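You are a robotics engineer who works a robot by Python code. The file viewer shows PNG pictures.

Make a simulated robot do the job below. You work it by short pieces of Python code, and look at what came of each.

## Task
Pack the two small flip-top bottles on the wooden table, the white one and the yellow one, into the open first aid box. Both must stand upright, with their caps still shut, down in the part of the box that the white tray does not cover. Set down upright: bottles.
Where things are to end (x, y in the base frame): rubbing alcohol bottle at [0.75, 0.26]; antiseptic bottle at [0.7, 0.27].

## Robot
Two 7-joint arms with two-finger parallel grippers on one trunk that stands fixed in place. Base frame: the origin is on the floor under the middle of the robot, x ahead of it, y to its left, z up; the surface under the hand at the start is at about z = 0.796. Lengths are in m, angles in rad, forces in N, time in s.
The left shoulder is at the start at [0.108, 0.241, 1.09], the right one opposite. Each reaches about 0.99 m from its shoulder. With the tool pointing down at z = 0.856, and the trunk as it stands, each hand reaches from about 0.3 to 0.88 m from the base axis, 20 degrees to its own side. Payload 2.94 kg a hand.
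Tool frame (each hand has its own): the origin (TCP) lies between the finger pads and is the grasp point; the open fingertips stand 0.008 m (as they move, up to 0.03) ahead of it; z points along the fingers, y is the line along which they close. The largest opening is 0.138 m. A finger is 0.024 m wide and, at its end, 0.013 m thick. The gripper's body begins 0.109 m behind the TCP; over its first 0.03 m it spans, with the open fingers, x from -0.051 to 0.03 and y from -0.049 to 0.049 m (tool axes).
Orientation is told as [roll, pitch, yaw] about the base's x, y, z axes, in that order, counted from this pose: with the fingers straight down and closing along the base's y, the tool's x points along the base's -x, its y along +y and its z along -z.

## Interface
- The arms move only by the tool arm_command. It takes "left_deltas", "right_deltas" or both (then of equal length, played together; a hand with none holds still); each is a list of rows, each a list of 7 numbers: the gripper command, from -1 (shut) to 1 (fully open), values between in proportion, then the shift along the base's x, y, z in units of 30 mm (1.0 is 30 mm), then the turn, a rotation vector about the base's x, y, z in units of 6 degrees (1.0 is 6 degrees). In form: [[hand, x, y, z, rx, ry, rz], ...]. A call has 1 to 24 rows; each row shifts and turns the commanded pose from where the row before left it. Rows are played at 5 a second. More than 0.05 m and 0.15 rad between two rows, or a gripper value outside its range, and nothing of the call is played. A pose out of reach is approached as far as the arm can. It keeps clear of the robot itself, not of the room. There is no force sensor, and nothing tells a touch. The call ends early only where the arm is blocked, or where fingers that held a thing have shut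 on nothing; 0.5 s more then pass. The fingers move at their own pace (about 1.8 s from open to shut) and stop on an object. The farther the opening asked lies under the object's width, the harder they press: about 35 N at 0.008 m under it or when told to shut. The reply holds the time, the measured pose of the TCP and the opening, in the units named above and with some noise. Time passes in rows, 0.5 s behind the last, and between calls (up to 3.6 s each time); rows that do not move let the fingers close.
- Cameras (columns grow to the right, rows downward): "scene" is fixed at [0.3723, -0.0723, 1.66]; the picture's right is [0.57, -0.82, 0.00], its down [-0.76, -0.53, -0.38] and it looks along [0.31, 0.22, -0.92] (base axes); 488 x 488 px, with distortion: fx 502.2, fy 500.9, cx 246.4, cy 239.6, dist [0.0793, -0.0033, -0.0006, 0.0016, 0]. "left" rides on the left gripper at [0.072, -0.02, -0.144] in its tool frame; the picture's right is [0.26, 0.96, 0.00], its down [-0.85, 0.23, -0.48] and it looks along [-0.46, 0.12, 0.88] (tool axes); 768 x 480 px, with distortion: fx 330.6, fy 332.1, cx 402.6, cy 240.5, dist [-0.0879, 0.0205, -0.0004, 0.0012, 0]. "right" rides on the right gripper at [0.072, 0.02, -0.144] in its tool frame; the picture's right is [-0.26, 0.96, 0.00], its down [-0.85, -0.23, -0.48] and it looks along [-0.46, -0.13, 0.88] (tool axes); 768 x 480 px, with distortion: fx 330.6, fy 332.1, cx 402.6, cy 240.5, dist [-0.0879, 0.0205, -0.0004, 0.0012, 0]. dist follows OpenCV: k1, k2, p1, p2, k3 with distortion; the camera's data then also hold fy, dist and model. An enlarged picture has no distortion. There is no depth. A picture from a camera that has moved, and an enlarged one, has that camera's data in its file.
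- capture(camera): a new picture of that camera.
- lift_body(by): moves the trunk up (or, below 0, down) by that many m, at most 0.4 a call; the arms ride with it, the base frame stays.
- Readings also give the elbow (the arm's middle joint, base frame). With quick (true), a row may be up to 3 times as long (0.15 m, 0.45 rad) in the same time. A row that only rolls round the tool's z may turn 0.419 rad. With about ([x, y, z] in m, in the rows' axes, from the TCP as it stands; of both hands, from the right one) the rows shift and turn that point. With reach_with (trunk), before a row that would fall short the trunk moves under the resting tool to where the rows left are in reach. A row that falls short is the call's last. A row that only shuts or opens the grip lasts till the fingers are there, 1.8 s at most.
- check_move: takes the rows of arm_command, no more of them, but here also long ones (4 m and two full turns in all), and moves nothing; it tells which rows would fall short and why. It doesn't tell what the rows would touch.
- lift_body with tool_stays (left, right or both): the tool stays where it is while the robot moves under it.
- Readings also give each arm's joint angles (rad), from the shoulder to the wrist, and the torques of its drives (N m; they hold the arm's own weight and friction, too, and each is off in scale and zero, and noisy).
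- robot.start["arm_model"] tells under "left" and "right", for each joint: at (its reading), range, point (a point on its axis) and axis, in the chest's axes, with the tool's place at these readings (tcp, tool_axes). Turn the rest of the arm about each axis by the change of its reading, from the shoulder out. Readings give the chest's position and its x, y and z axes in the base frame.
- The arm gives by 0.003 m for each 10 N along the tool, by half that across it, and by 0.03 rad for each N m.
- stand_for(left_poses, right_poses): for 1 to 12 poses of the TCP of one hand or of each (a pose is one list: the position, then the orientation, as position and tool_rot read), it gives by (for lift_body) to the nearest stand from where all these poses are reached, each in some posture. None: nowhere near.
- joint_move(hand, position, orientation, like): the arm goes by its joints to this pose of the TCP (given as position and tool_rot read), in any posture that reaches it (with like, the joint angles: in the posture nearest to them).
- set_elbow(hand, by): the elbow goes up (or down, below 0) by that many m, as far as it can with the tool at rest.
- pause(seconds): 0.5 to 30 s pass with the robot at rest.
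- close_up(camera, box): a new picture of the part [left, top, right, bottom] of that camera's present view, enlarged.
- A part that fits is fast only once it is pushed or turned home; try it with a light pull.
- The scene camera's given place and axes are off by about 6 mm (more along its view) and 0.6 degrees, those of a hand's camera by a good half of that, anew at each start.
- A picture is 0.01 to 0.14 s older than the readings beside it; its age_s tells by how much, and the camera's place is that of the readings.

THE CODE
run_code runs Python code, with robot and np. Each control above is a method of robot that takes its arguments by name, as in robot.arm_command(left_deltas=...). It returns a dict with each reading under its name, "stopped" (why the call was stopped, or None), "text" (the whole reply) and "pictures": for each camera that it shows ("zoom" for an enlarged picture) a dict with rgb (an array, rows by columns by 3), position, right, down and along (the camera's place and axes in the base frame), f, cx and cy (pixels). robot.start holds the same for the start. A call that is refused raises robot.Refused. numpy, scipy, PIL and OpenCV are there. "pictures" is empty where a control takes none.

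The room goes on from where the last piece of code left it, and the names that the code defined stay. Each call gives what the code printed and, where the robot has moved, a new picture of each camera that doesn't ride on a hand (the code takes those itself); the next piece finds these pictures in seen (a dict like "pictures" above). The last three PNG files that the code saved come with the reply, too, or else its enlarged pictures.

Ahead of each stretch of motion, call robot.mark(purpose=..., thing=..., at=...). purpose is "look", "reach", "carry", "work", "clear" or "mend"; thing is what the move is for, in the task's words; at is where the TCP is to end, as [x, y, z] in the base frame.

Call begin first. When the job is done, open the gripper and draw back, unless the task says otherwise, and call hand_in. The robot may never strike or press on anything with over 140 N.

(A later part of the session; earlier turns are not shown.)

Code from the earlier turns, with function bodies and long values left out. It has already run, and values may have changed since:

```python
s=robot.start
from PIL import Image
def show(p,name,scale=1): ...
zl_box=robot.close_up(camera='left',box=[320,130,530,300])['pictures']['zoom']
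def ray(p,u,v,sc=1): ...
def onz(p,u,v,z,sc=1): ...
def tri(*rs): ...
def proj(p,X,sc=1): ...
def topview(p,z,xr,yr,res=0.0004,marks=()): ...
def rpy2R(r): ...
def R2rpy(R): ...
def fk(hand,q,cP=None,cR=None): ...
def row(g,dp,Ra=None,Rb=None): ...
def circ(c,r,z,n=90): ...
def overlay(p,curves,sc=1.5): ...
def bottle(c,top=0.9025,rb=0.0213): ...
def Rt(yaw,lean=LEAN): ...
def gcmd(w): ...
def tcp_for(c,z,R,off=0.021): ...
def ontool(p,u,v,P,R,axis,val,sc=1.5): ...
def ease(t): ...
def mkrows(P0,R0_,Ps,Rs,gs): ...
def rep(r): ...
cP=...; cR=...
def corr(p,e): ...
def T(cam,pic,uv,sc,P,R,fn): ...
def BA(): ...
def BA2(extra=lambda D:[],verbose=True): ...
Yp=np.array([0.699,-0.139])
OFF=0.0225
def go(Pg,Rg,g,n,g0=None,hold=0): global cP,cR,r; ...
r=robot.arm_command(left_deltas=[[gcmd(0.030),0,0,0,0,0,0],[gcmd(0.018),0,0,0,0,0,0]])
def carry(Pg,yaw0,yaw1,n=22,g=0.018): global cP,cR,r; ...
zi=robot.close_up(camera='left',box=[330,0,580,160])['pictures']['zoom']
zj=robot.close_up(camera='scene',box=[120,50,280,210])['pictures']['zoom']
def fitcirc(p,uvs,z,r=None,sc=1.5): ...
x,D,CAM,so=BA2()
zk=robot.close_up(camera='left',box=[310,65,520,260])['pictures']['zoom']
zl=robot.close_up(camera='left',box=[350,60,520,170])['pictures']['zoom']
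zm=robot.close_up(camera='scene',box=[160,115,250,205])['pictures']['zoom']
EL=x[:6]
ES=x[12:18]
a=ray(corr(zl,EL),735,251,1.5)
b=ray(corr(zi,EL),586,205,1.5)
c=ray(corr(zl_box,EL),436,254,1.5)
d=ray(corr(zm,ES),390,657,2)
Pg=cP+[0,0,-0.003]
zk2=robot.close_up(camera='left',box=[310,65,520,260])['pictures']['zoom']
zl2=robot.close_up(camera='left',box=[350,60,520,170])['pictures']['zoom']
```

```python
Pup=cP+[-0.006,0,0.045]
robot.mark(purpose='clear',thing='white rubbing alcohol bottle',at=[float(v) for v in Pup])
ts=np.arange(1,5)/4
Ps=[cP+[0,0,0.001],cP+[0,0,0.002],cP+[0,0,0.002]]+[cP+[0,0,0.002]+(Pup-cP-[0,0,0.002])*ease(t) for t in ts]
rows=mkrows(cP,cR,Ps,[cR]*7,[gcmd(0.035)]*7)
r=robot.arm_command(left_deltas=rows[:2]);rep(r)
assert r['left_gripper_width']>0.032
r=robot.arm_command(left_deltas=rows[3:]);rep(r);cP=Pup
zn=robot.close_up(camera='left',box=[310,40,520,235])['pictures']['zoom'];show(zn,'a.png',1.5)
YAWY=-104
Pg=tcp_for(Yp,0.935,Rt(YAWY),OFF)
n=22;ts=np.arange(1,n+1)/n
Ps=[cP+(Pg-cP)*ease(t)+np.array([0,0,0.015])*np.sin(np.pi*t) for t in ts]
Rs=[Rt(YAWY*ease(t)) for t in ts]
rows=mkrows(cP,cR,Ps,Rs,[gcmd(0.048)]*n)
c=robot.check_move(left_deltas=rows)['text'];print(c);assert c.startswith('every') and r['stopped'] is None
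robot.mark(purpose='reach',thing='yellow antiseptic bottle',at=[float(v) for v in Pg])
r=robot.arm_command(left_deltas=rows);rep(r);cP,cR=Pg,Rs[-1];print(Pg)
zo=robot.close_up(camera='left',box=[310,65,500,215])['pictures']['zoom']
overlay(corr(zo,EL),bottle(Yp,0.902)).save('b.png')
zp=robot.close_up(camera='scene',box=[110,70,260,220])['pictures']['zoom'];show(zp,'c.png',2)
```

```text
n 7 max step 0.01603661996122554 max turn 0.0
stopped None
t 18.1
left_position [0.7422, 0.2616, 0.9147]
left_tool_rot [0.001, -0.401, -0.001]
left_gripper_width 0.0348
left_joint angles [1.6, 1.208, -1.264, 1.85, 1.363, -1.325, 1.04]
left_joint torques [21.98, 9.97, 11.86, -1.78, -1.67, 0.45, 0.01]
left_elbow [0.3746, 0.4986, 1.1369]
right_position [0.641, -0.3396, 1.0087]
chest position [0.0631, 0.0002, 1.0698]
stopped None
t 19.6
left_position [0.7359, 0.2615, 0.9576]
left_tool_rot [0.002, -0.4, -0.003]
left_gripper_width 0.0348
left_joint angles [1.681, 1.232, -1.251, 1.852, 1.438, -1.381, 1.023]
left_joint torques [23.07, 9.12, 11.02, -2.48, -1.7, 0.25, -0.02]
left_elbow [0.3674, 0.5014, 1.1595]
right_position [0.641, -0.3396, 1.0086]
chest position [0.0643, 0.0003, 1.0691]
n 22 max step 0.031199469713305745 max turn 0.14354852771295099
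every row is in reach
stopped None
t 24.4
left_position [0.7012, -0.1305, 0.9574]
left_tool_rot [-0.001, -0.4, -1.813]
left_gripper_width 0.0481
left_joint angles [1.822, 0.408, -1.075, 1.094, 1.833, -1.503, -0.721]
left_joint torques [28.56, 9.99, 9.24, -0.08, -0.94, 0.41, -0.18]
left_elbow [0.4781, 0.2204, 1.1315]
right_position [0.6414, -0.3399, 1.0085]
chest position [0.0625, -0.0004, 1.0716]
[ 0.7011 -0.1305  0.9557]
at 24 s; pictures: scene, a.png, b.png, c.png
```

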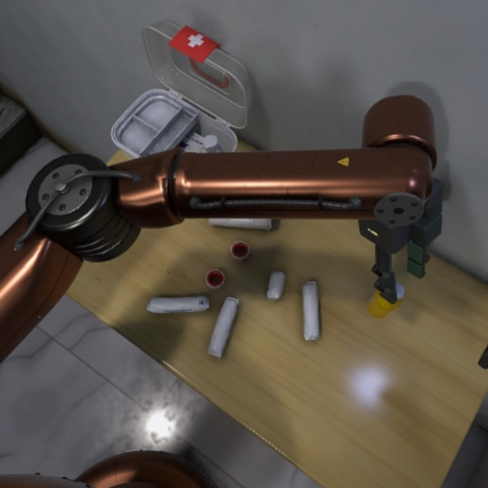

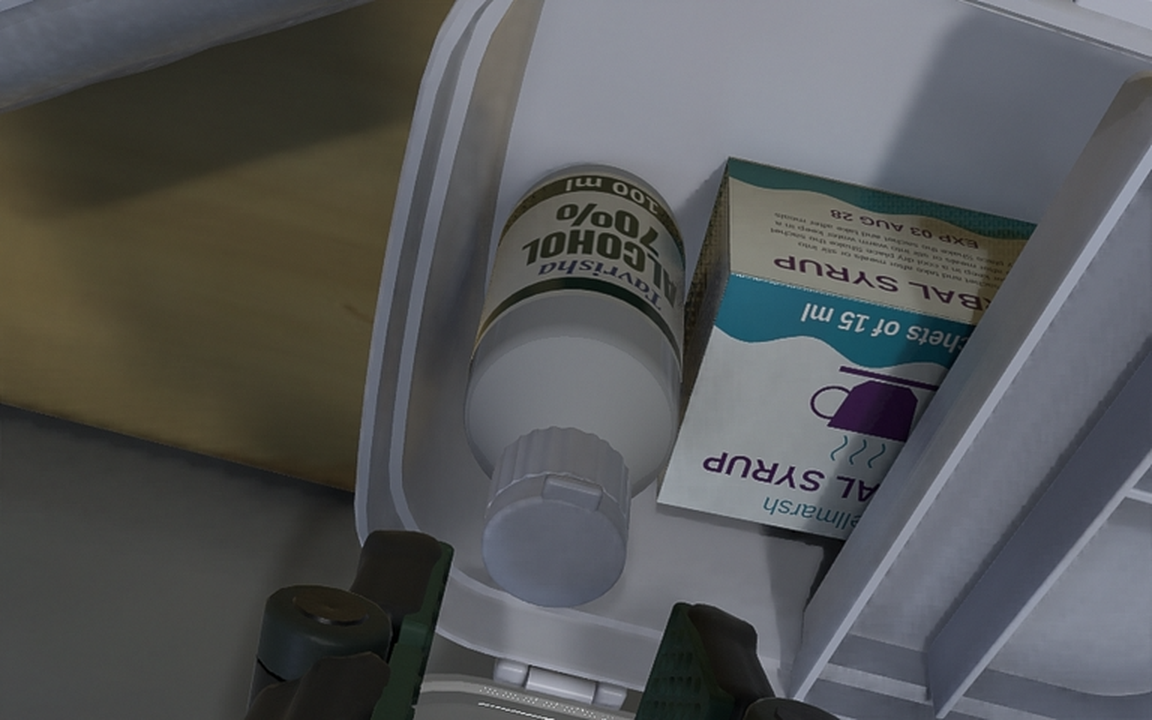

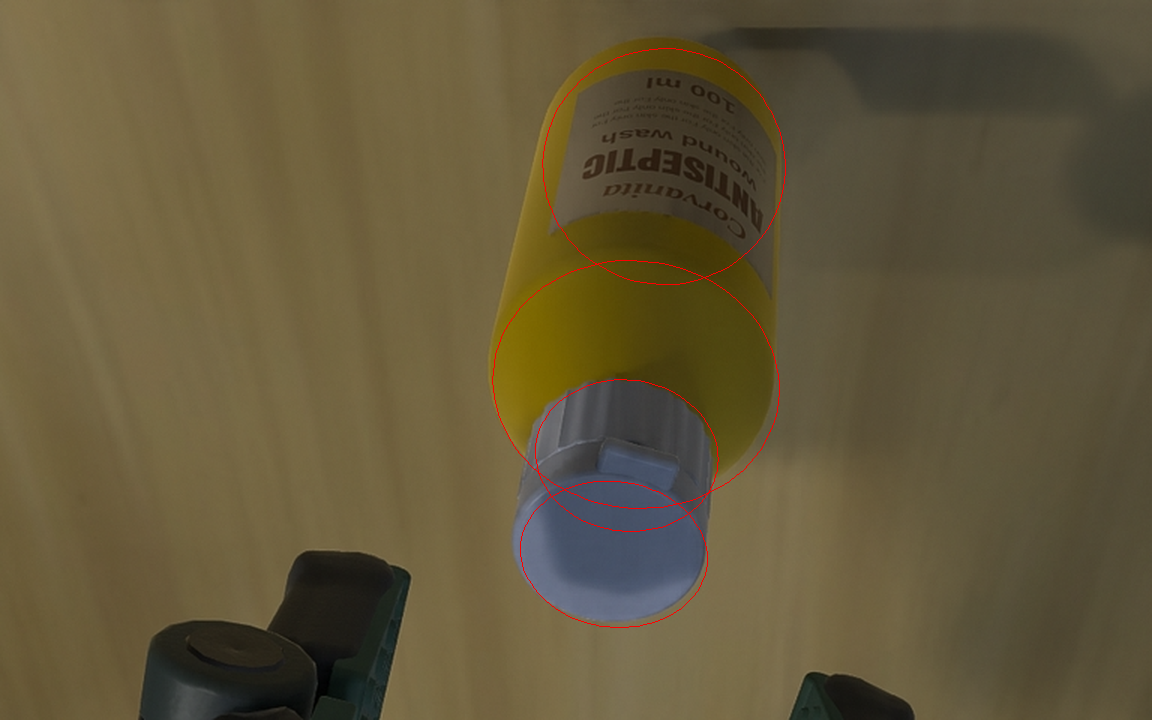

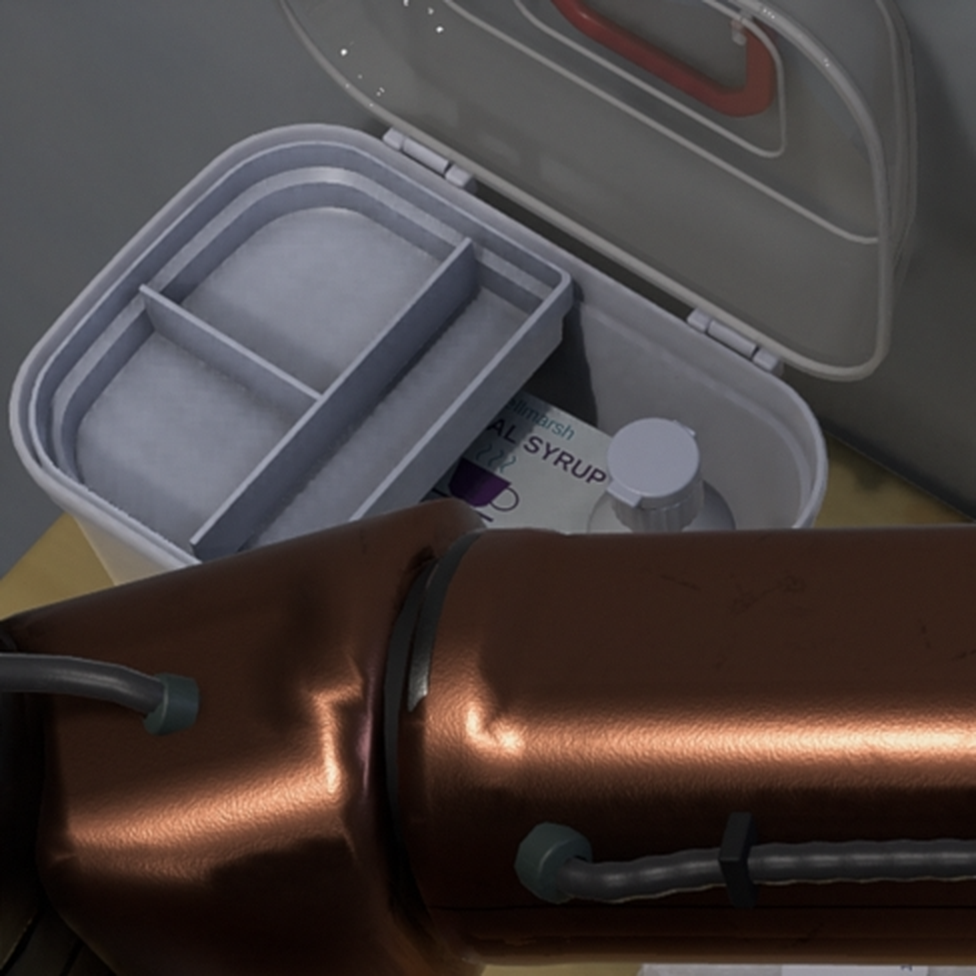

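```python
Yc=onz(corr(zo,EL),609,548,0.902,1.5);print(Yc)
Yp=(Yc[:2]*2+Yp)/3
cP=np.array(r['left_position'])
Pg=tcp_for(Yp,0.8915,cR,OFF)
robot.mark(purpose='reach',thing='yellow antiseptic bottle',at=[float(v) for v in Pg])
go(Pg,cR,0.042,6,0.048)
assert r['stopped'] is None and np.linalg.norm(np.array(r['left_position'])-Pg)<0.003
r=robot.arm_command(left_deltas=[[gcmd(0.030),0,0,0,0,0,0],[gcmd(0.018),0,0,0,0,0,0]]);rep(r)
Pgrasp=np.array(r['left_position'])
zg=robot.close_up(camera='left',box=[310,65,520,260])['pictures']['zoom'];show(zg,'a.png',1.5)
ze=robot.close_up(camera='scene',box=[345,250,427,332])['pictures']['zoom'];show(ze,'b.png',2)
print('white cap',onz(corr(zn,EL),555,551,0.905,1.5),onz(corr(zp,ES),654,457,0.905,2))
print('white base',fitcirc(corr(zn,EL),[(512,212),(540,180),(590,164),(630,172),(665,200)],0.80,0.0205))
topview(corr(zl_box,EL),0.799,(0.64,0.84),(0.20,0.36),0.00025,[(0.752,0.261,0.021),(0.701,0.268,0.021)]).save('c.png')
```

```text
[ 0.6984 -0.137   0.902 ]
n 6 max step 0.012209168109723823 max turn 2.429107723348573e-16
stopped None
t 26.2
left_position [0.7022, -0.1306, 0.9114]
left_tool_rot [0.002, -0.404, -1.821]
left_gripper_width 0.0421
left_joint angles [1.759, 0.41, -1.11, 1.136, 1.803, -1.435, -0.728]
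left_joint torques [28.8, 10.5, 9.13, -0.1, -0.88, 0.7, -0.18]
left_elbow [0.4802, 0.2314, 1.108]
right_position [0.6412, -0.3401, 1.0088]
chest position [0.0623, -0.0004, 1.0718]
goal [ 0.7007 -0.1291  0.9122]
stopped None
t 27.8
left_position [0.7029, -0.1288, 0.9116]
left_tool_rot [0.0, -0.401, -1.818]
left_gripper_width 0.0256
left_joint angles [1.761, 0.41, -1.112, 1.134, 1.803, -1.436, -0.73]
left_joint torques [28.51, 11.0, 10.2, 0.04, -0.79, 0.57, -0.02]
left_elbow [0.4802, 0.2314, 1.108]
right_position [0.6414, -0.3399, 1.0085]
chest position [0.0625, -0.0003, 1.0718]
white cap [0.7518 0.261  0.905 ] [0.7525 0.2611 0.905 ]
white base [0.7529 0.2611]
at 28 s; pictures: scene, a.png, b.png, c.png
```

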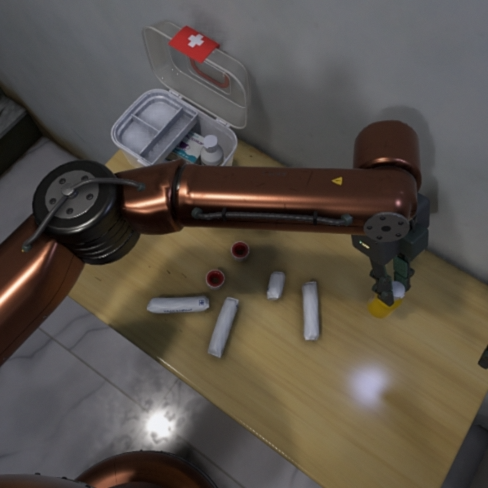

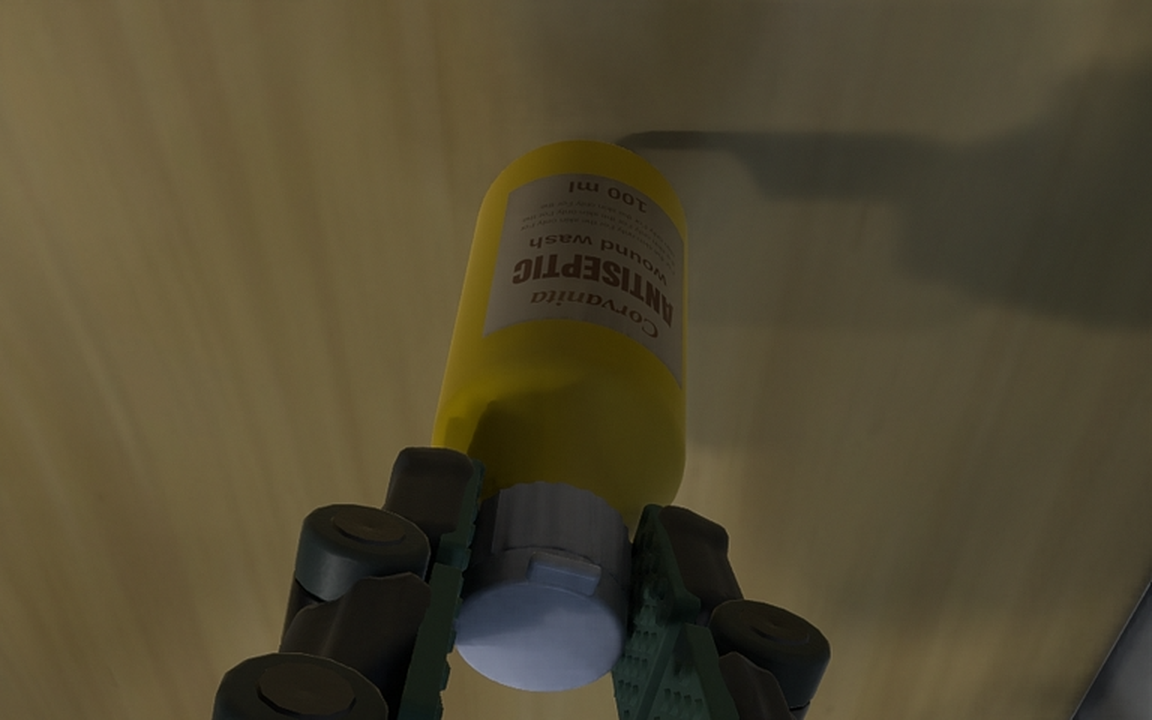

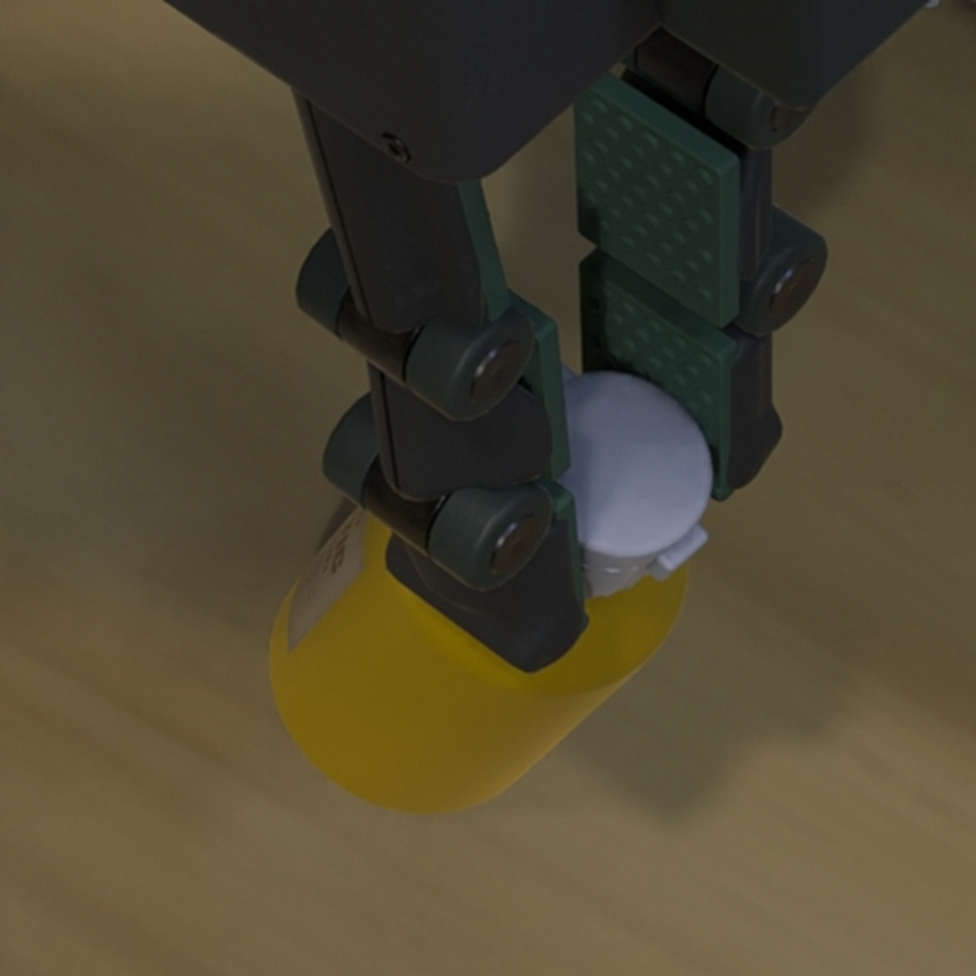

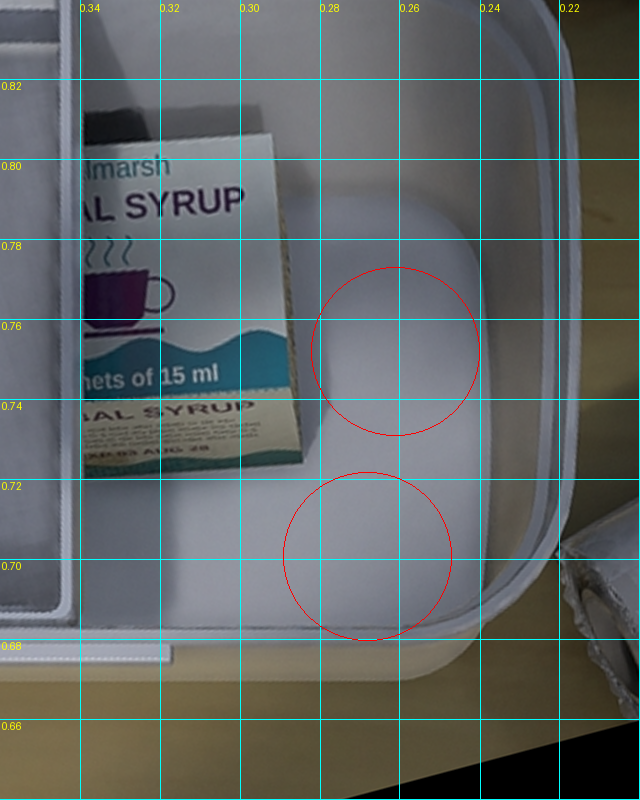

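```python
cP=np.array([0.7022,-0.1297,0.9116])
Pg=tcp_for([0.698,0.270],0.8915+0.112,Rt(0),OFF)
robot.mark(purpose='carry',thing='yellow antiseptic bottle',at=[float(v) for v in Pg])
carry(Pg,YAWY,0,n=24) if False else None
n=24;ts=np.arange(1,n+1)/n
lat=lambda t:ease((t-0.1)/0.9)
Ps=[cP+(Pg-cP)*np.array([lat(t),lat(t),ease(t/0.5)]) for t in ts]
Rs=[Rt(YAWY*(1-lat(t))) for t in ts]
rows=mkrows(cP,cR,Ps,Rs,[gcmd(0.018)]*n)
c=robot.check_move(left_deltas=rows)['text'];print(c);assert c.startswith('every')
r=robot.arm_command(left_deltas=rows);rep(r);print(Pg);cP,cR=Pg,Rs[-1]
P2=np.array(r['left_position'])
zh=robot.close_up(camera='left',box=[310,65,520,260])['pictures']['zoom'];show(zh,'a.png',1.5)
zi2=robot.close_up(camera='left',box=[330,0,580,160])['pictures']['zoom'];show(zi2,'b.png',1.5)
zj2=robot.close_up(camera='scene',box=[120,60,270,210])['pictures']['zoom'];show(zj2,'c.png',2)
```

```text
n 24 max step 0.03229864433307123 max turn 0.1465991896504518
every row is in reach
stopped None
t 33.1
left_position [0.6884, 0.271, 1.0246]
left_tool_rot [-0.004, -0.399, 0.0]
left_gripper_width 0.0256
left_joint angles [1.768, 1.34, -1.19, 1.96, 1.562, -1.478, 1.04]
left_joint torques [20.91, 8.03, 11.0, -3.66, -1.93, 0.39, -0.07]
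left_elbow [0.339, 0.5208, 1.1925]
right_position [0.6413, -0.3396, 1.0086]
chest position [0.063, 0.0006, 1.0703]
[0.6892 0.27   1.0242]
at 33 s; pictures: scene, a.png, b.png, c.png
```

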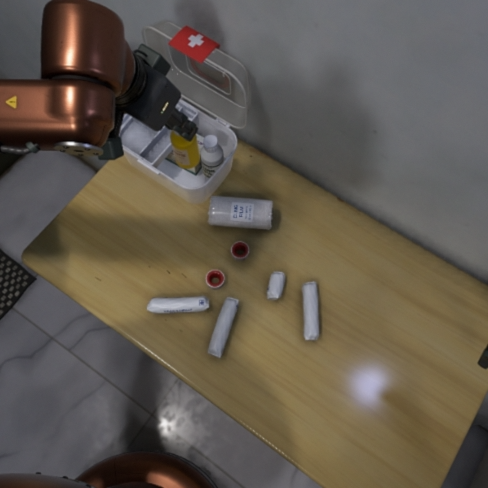

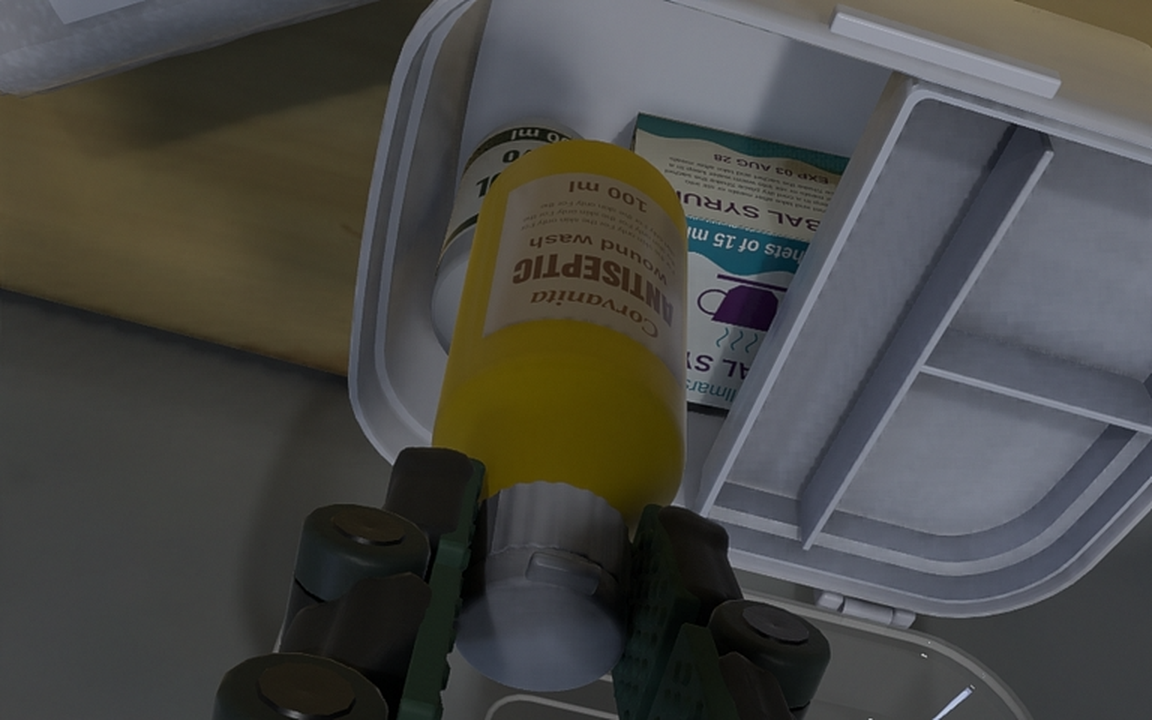

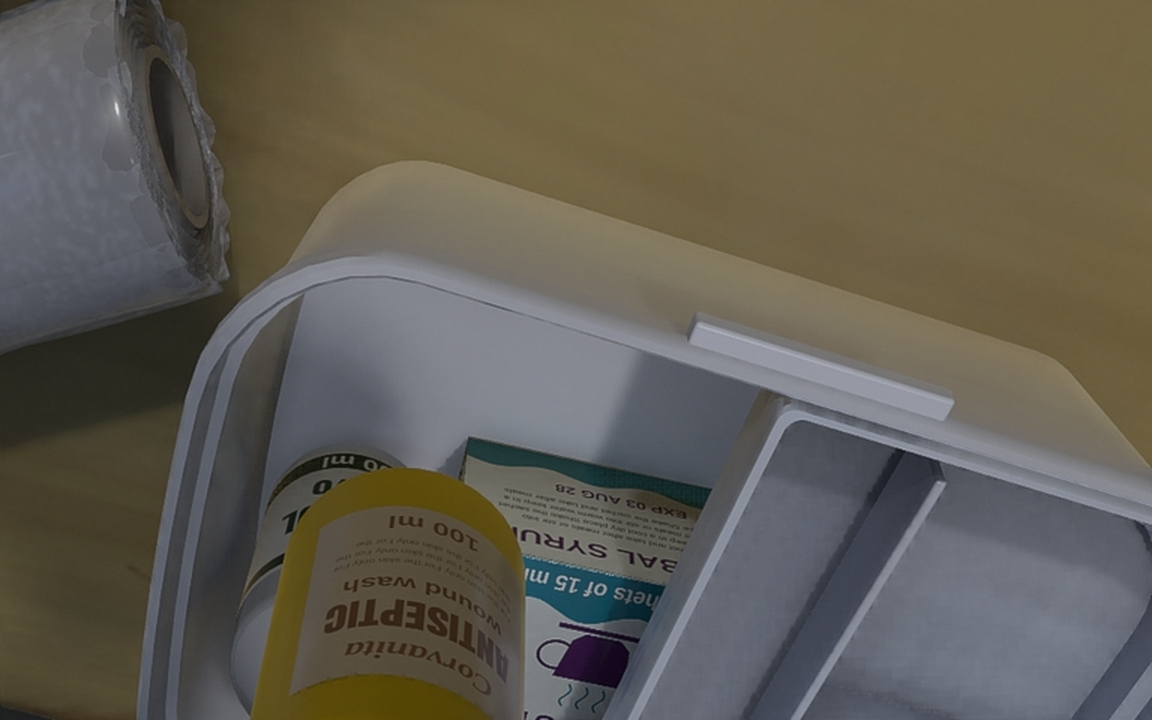

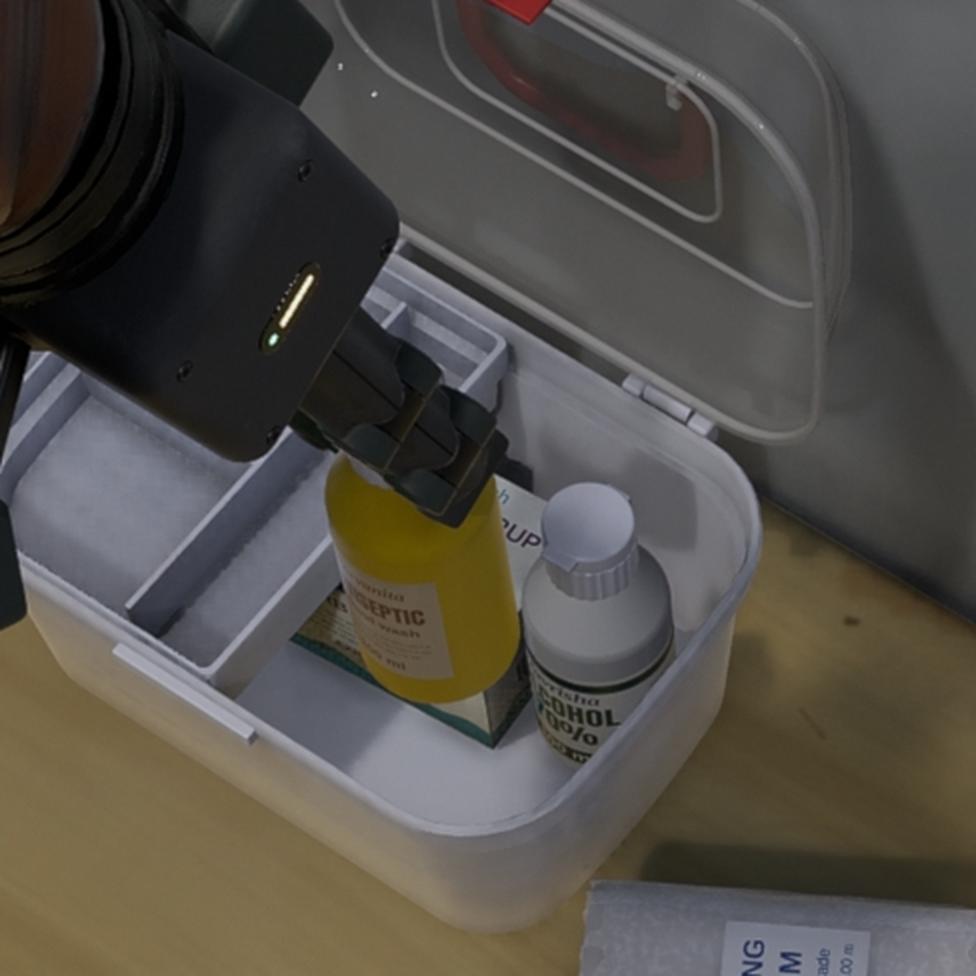

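```python
q=corr(zi2,EL)
b=fitcirc(q,[(303,516),(325,491),(360,474),(405,467),(450,476),(490,501),(515,535)],0.797+P2[2]-Pgrasp[2]);print('base',b)
cc=onz(q,469,437,0.799,1.5);print('carton',cc,'outer wall foot',onz(q,600,213,0.797,1.5))
d=np.array([0.700,0.269])-b[:2];print(d);assert np.linalg.norm(d)<0.005
Pg=cP+np.array([d[0],d[1],Pgrasp[2]+0.0018-P2[2]])
robot.mark(purpose='carry',thing='yellow antiseptic bottle',at=[float(v) for v in Pg])
go(Pg,cR,0.018,12)
zk=robot.close_up(camera='left',box=[310,65,520,260])['pictures']['zoom'];show(zk,'a.png',1.5)
zm=robot.close_up(camera='scene',box=[150,115,245,210])['pictures']['zoom'];show(zm,'b.png',2)
```

```text
base [0.6989 0.2695 0.0213]
carton [0.7241 0.2842 0.799 ] outer wall foot [0.6703 0.2965 0.797 ]
[ 0.0011 -0.0005]
n 12 max step 0.015904316246292006 max turn 0.0
stopped None
t 36.7
left_position [0.6882, 0.2706, 0.9133]
left_tool_rot [0.003, -0.401, -0.002]
left_gripper_width 0.0256
left_joint angles [1.613, 1.335, -1.299, 2.056, 1.367, -1.304, 1.134]
left_joint torques [19.12, 8.95, 10.22, -2.02, -1.2, 0.78, -0.07]
left_elbow [0.338, 0.5309, 1.1528]
right_position [0.6412, -0.3396, 1.0086]
chest position [0.0628, 0.0004, 1.0704]
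goal [0.6903 0.2695 0.913 ]
at 37 s; pictures: scene, a.png, b.png
```

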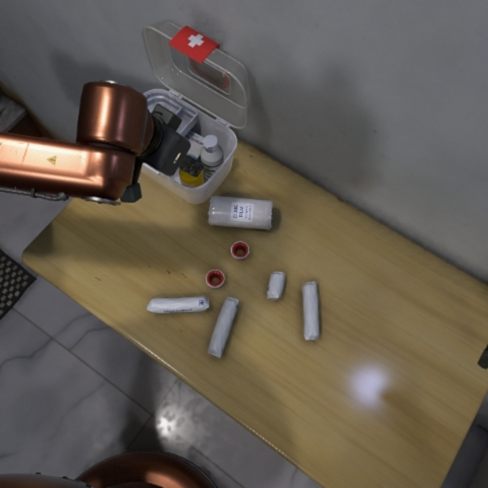

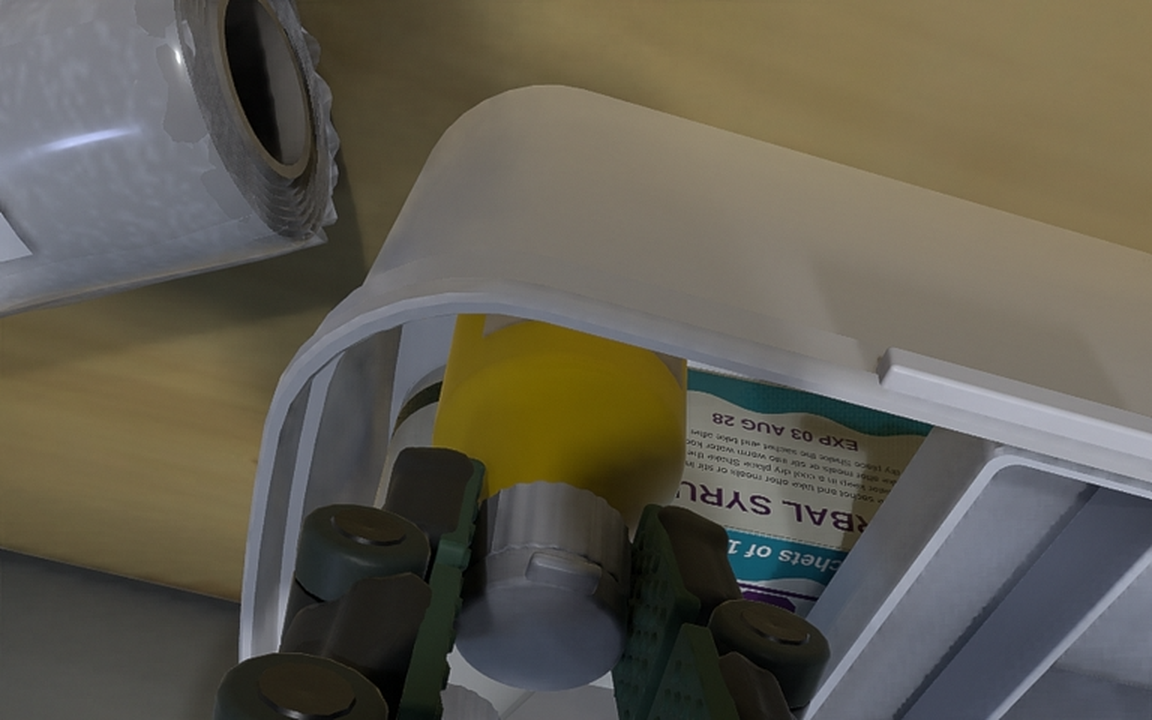

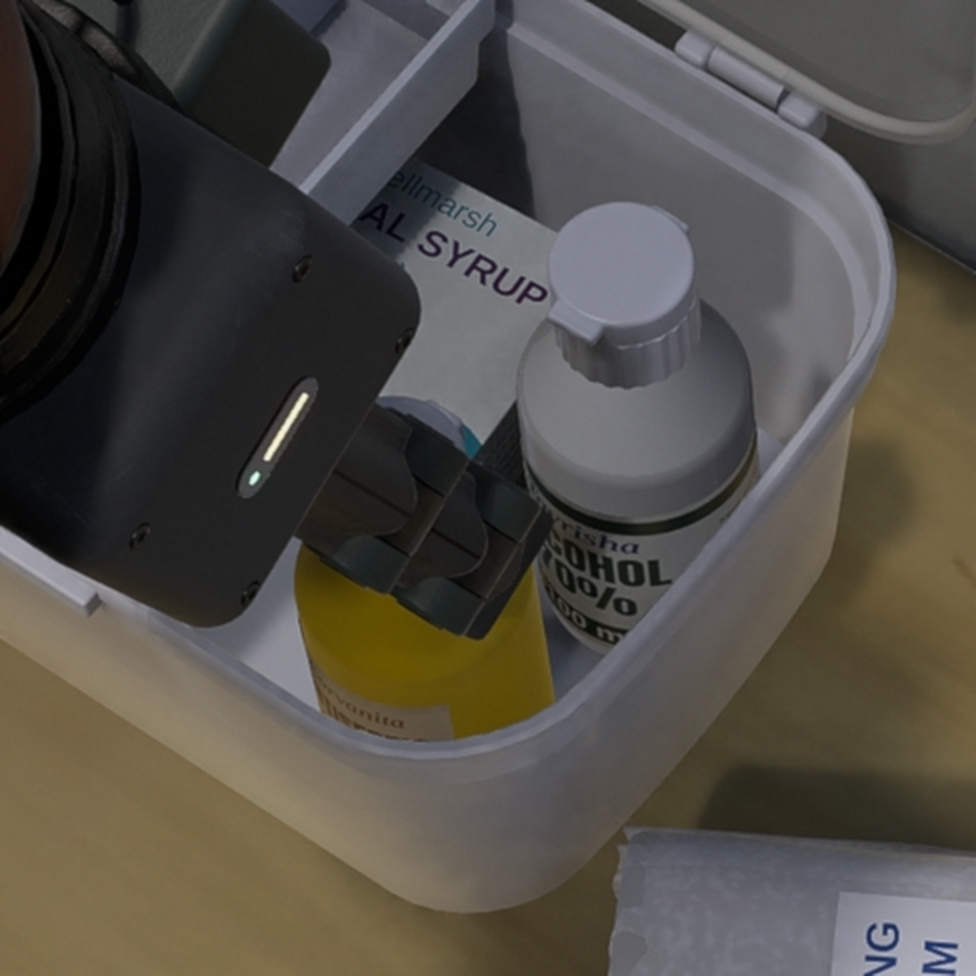

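```python
Pg=cP+[-0.07,0.0,0.14]
robot.mark(purpose='clear',thing='yellow antiseptic bottle',at=[float(v) for v in Pg])
r=robot.arm_command(left_deltas=[[gcmd(0.038),0,0,0,0,0,0]]);rep(r)
assert r['left_gripper_width']>0.034
n=10;ts=np.arange(1,n+1)/n
Ps=[cP+(Pg-cP)*np.array([ease(t)**1.8,0,ease(t)]) for t in ts]
gs=[gcmd(0.038+0.1*np.clip((t-0.3)/0.6,0,1)) for t in ts]
r=robot.arm_command(left_deltas=mkrows(cP,cR,Ps,[cR]*n,np.clip(gs,-1,1)));rep(r);cP=Pg
zq=robot.close_up(camera='left',box=[300,70,560,260])['pictures']['zoom'];show(zq,'a.png',1.5)
zs=robot.close_up(camera='scene',box=[130,95,250,215])['pictures']['zoom'];show(zs,'b.png',2)
S=robot.capture(camera='scene')['pictures']['scene']
Image.fromarray(np.hstack([s['pictures']['scene']['rgb'],S['rgb']])).resize((1464,732),Image.LANCZOS).save('c.png')
```

```text
stopped None
t 37.3
left_position [0.688, 0.27, 0.9121]
left_tool_rot [0.001, -0.401, -0.004]
left_gripper_width 0.0382
left_joint angles [1.611, 1.335, -1.3, 2.054, 1.367, -1.302, 1.133]
left_joint torques [19.01, 9.82, 10.93, -2.96, -1.78, 0.46, -0.11]
left_elbow [0.338, 0.5309, 1.1528]
right_position [0.6412, -0.3397, 1.0087]
chest position [0.0628, 0.0005, 1.0703]
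n 10 max step 0.02760953809931562 max turn 0.0
stopped None
t 39.8
left_position [0.6181, 0.2692, 1.0533]
left_tool_rot [-0.005, -0.4, 0.0]
left_gripper_width 0.1378
left_joint angles [1.831, 1.468, -1.148, 2.157, 1.667, -1.524, 1.133]
left_joint torques [17.09, 5.15, 10.06, -4.19, -1.66, 0.2, -0.14]
left_elbow [0.2959, 0.5431, 1.2082]
right_position [0.6413, -0.3396, 1.0086]
chest position [0.0631, 0.0005, 1.07]
at 40 s; pictures: scene, a.png, b.png, c.png
```

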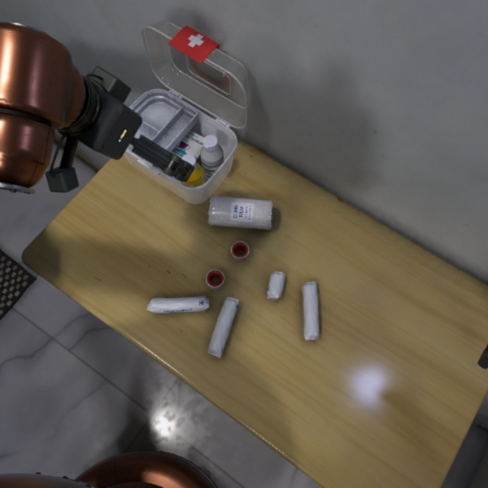

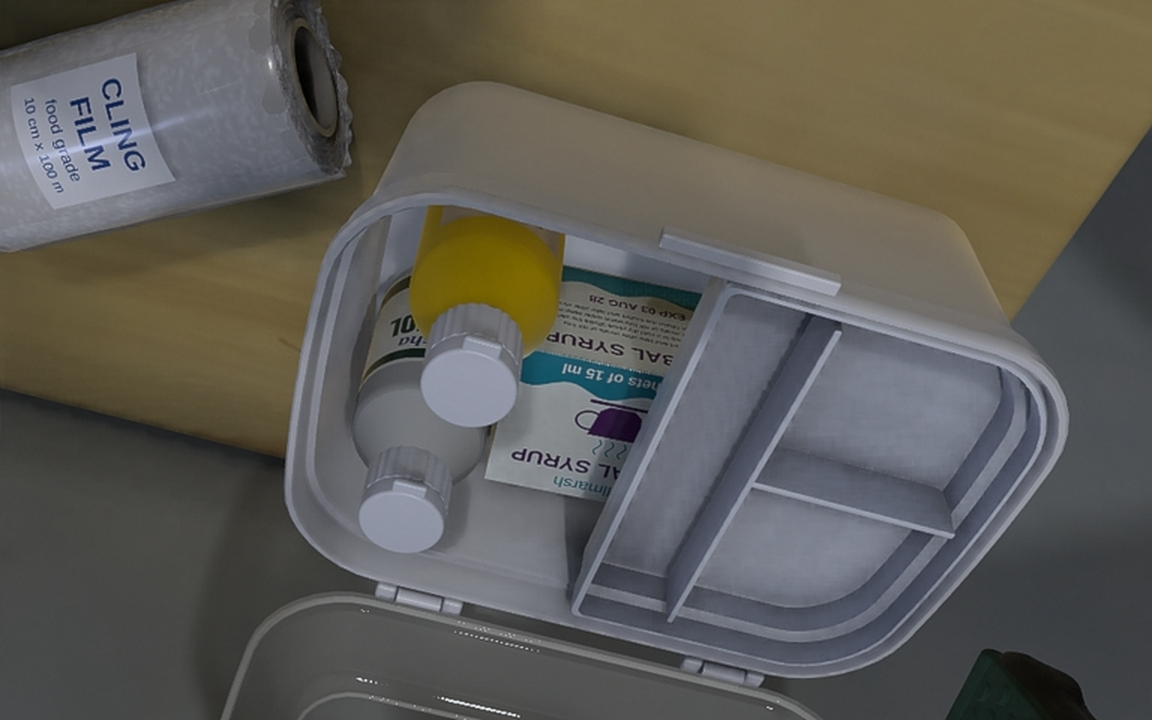

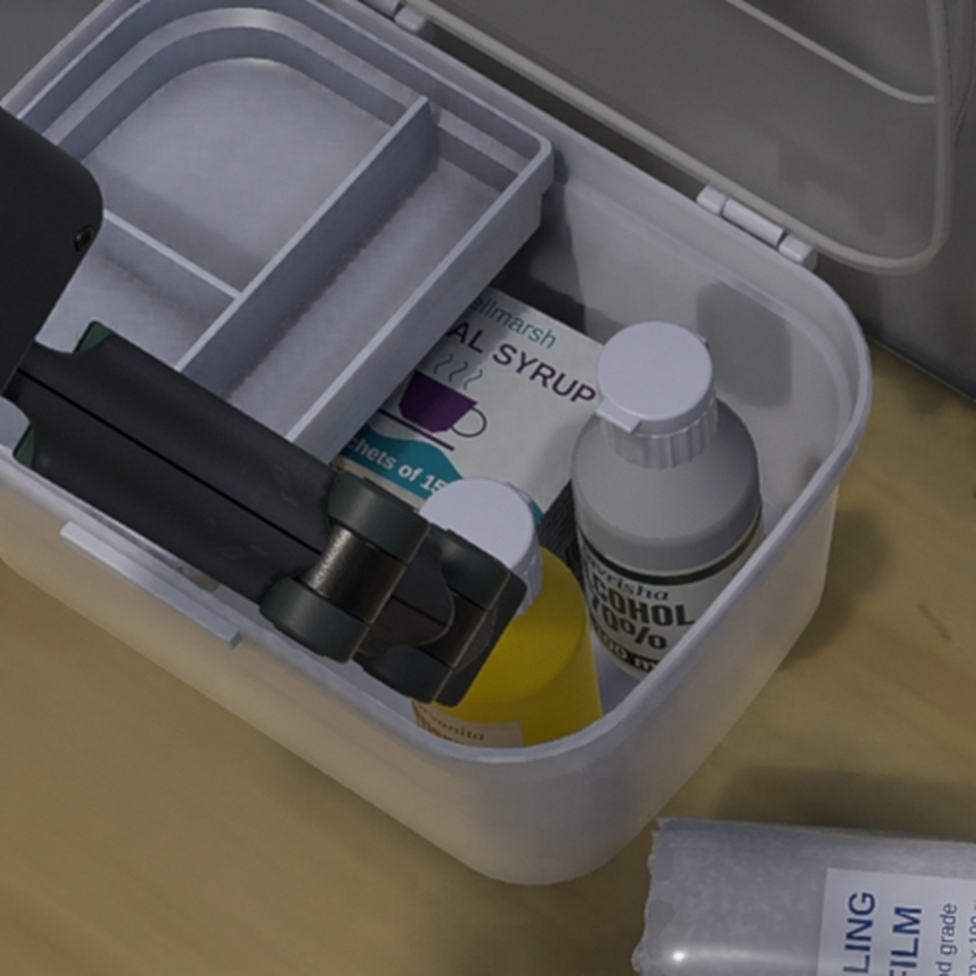

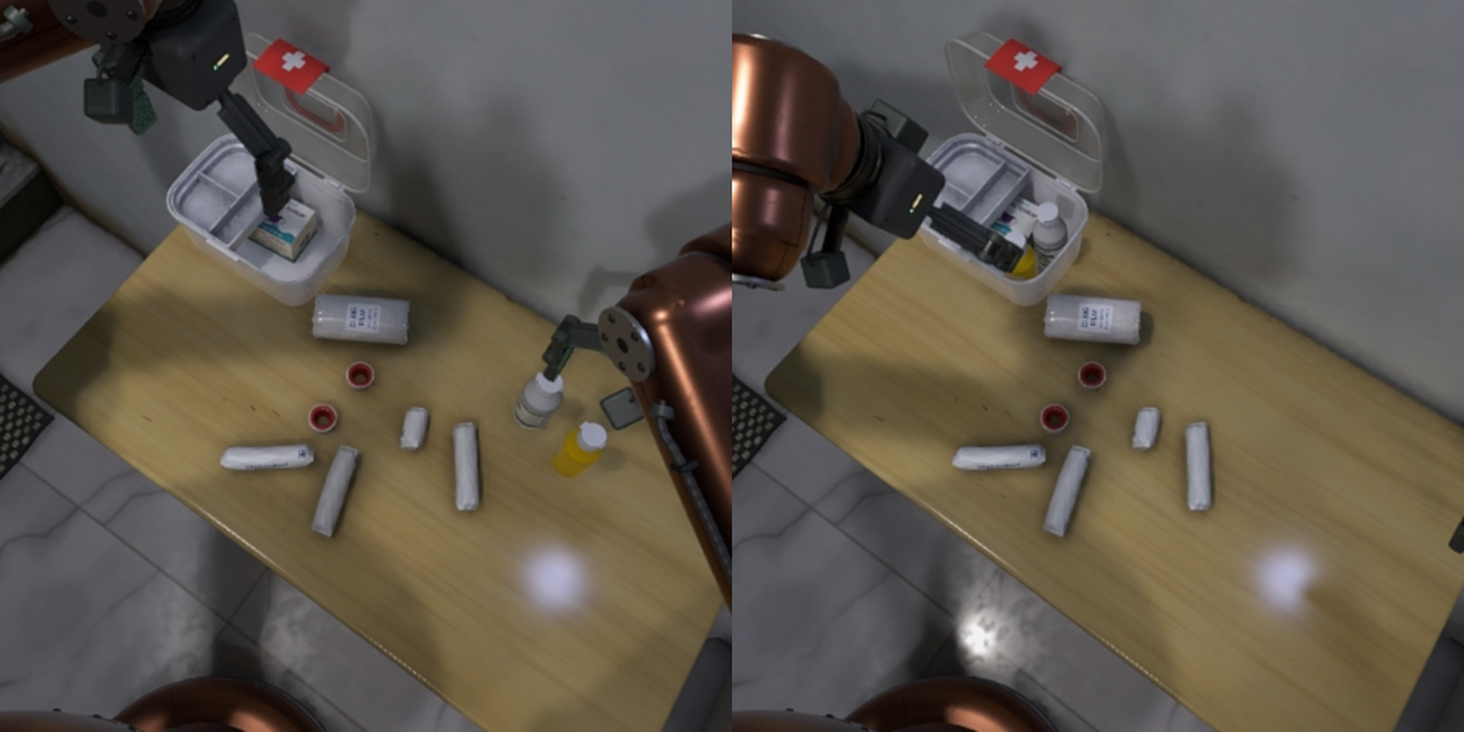

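```python
q=corr(zq,EL);qs=corr(zs,ES)
Y=tri(ray(q,469,387,1.5),ray(qs,476,527,2));W=tri(ray(q,402,521,1.5),ray(qs,655,370,2));print(Y,W)
def bt(c): return [circ(c,.0125,c[2]),circ(c,.0212,c[2]-.038),circ(c,.0212,.801)]
overlay(q,bt(Y[0])+bt(W[0])).save('a.png');overlay(qs,bt(Y[0])+bt(W[0]),2).save('b.png')
```

```text
(array([0.6974, 0.2676, 0.9065]), [0.0006, 0.0006]) (array([0.7515, 0.2603, 0.9061]), [0.0003, 0.0003])
at 40 s; pictures: a.png, b.png
```

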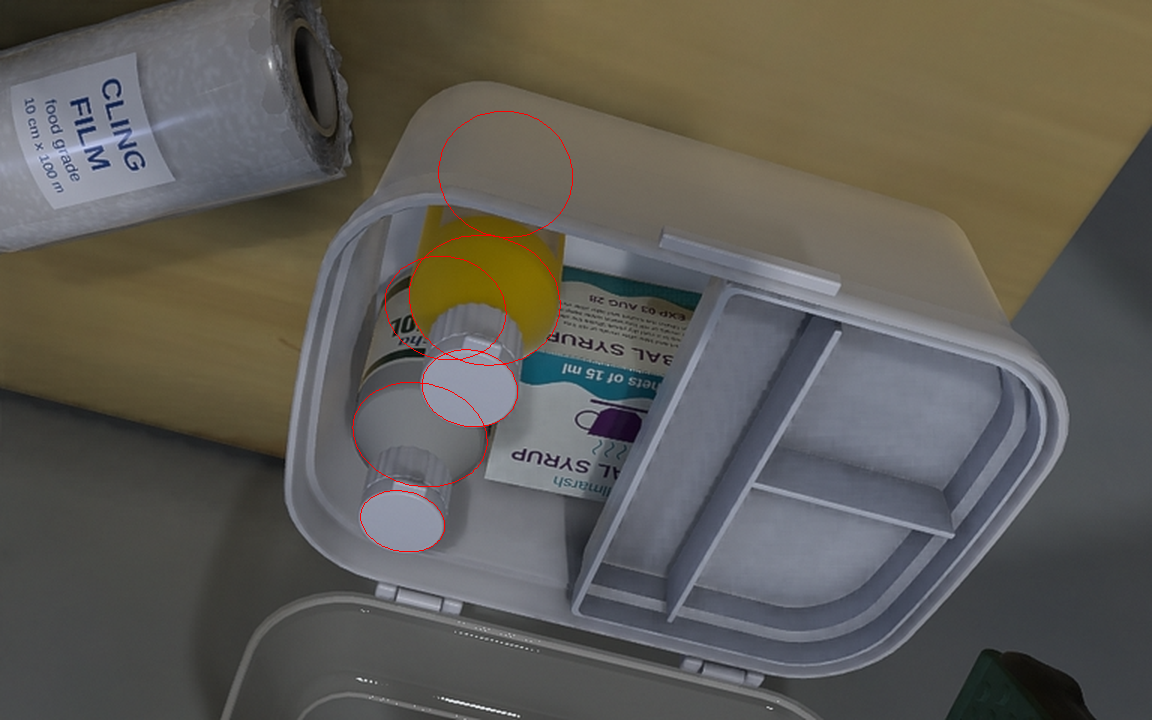

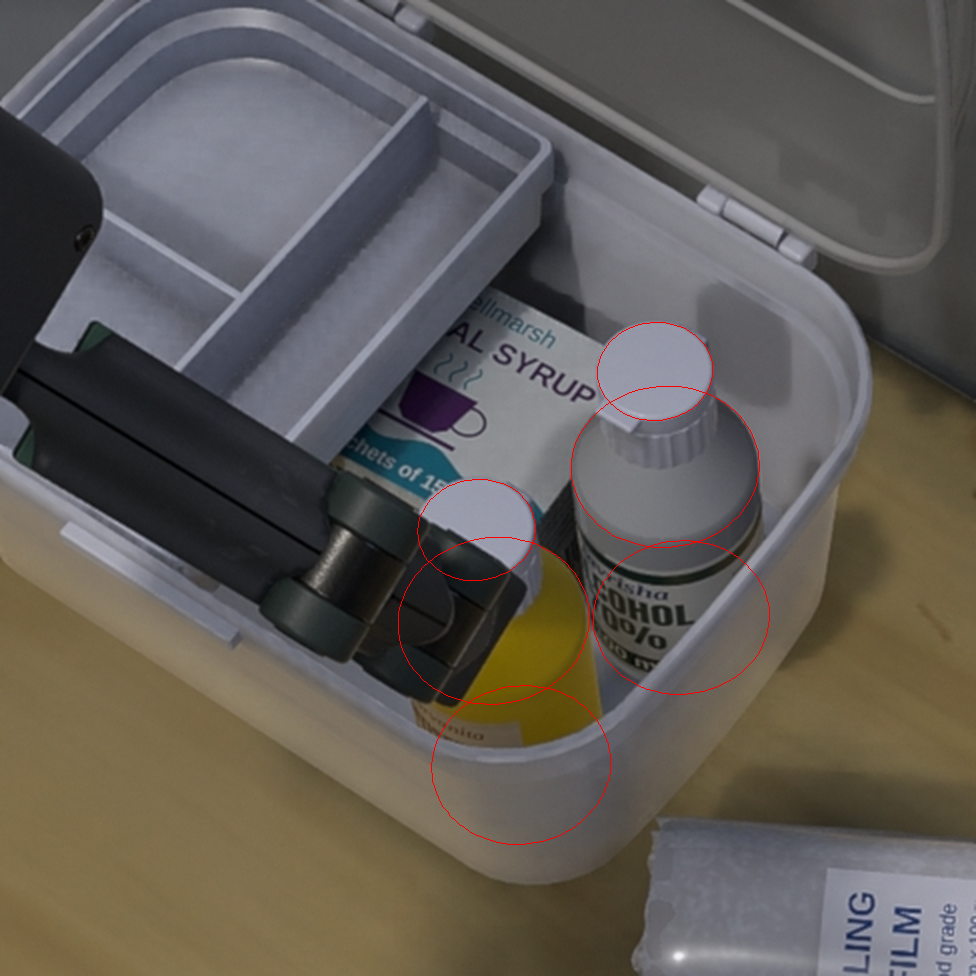

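Request:
hand_in()

```text
Handed in.
```

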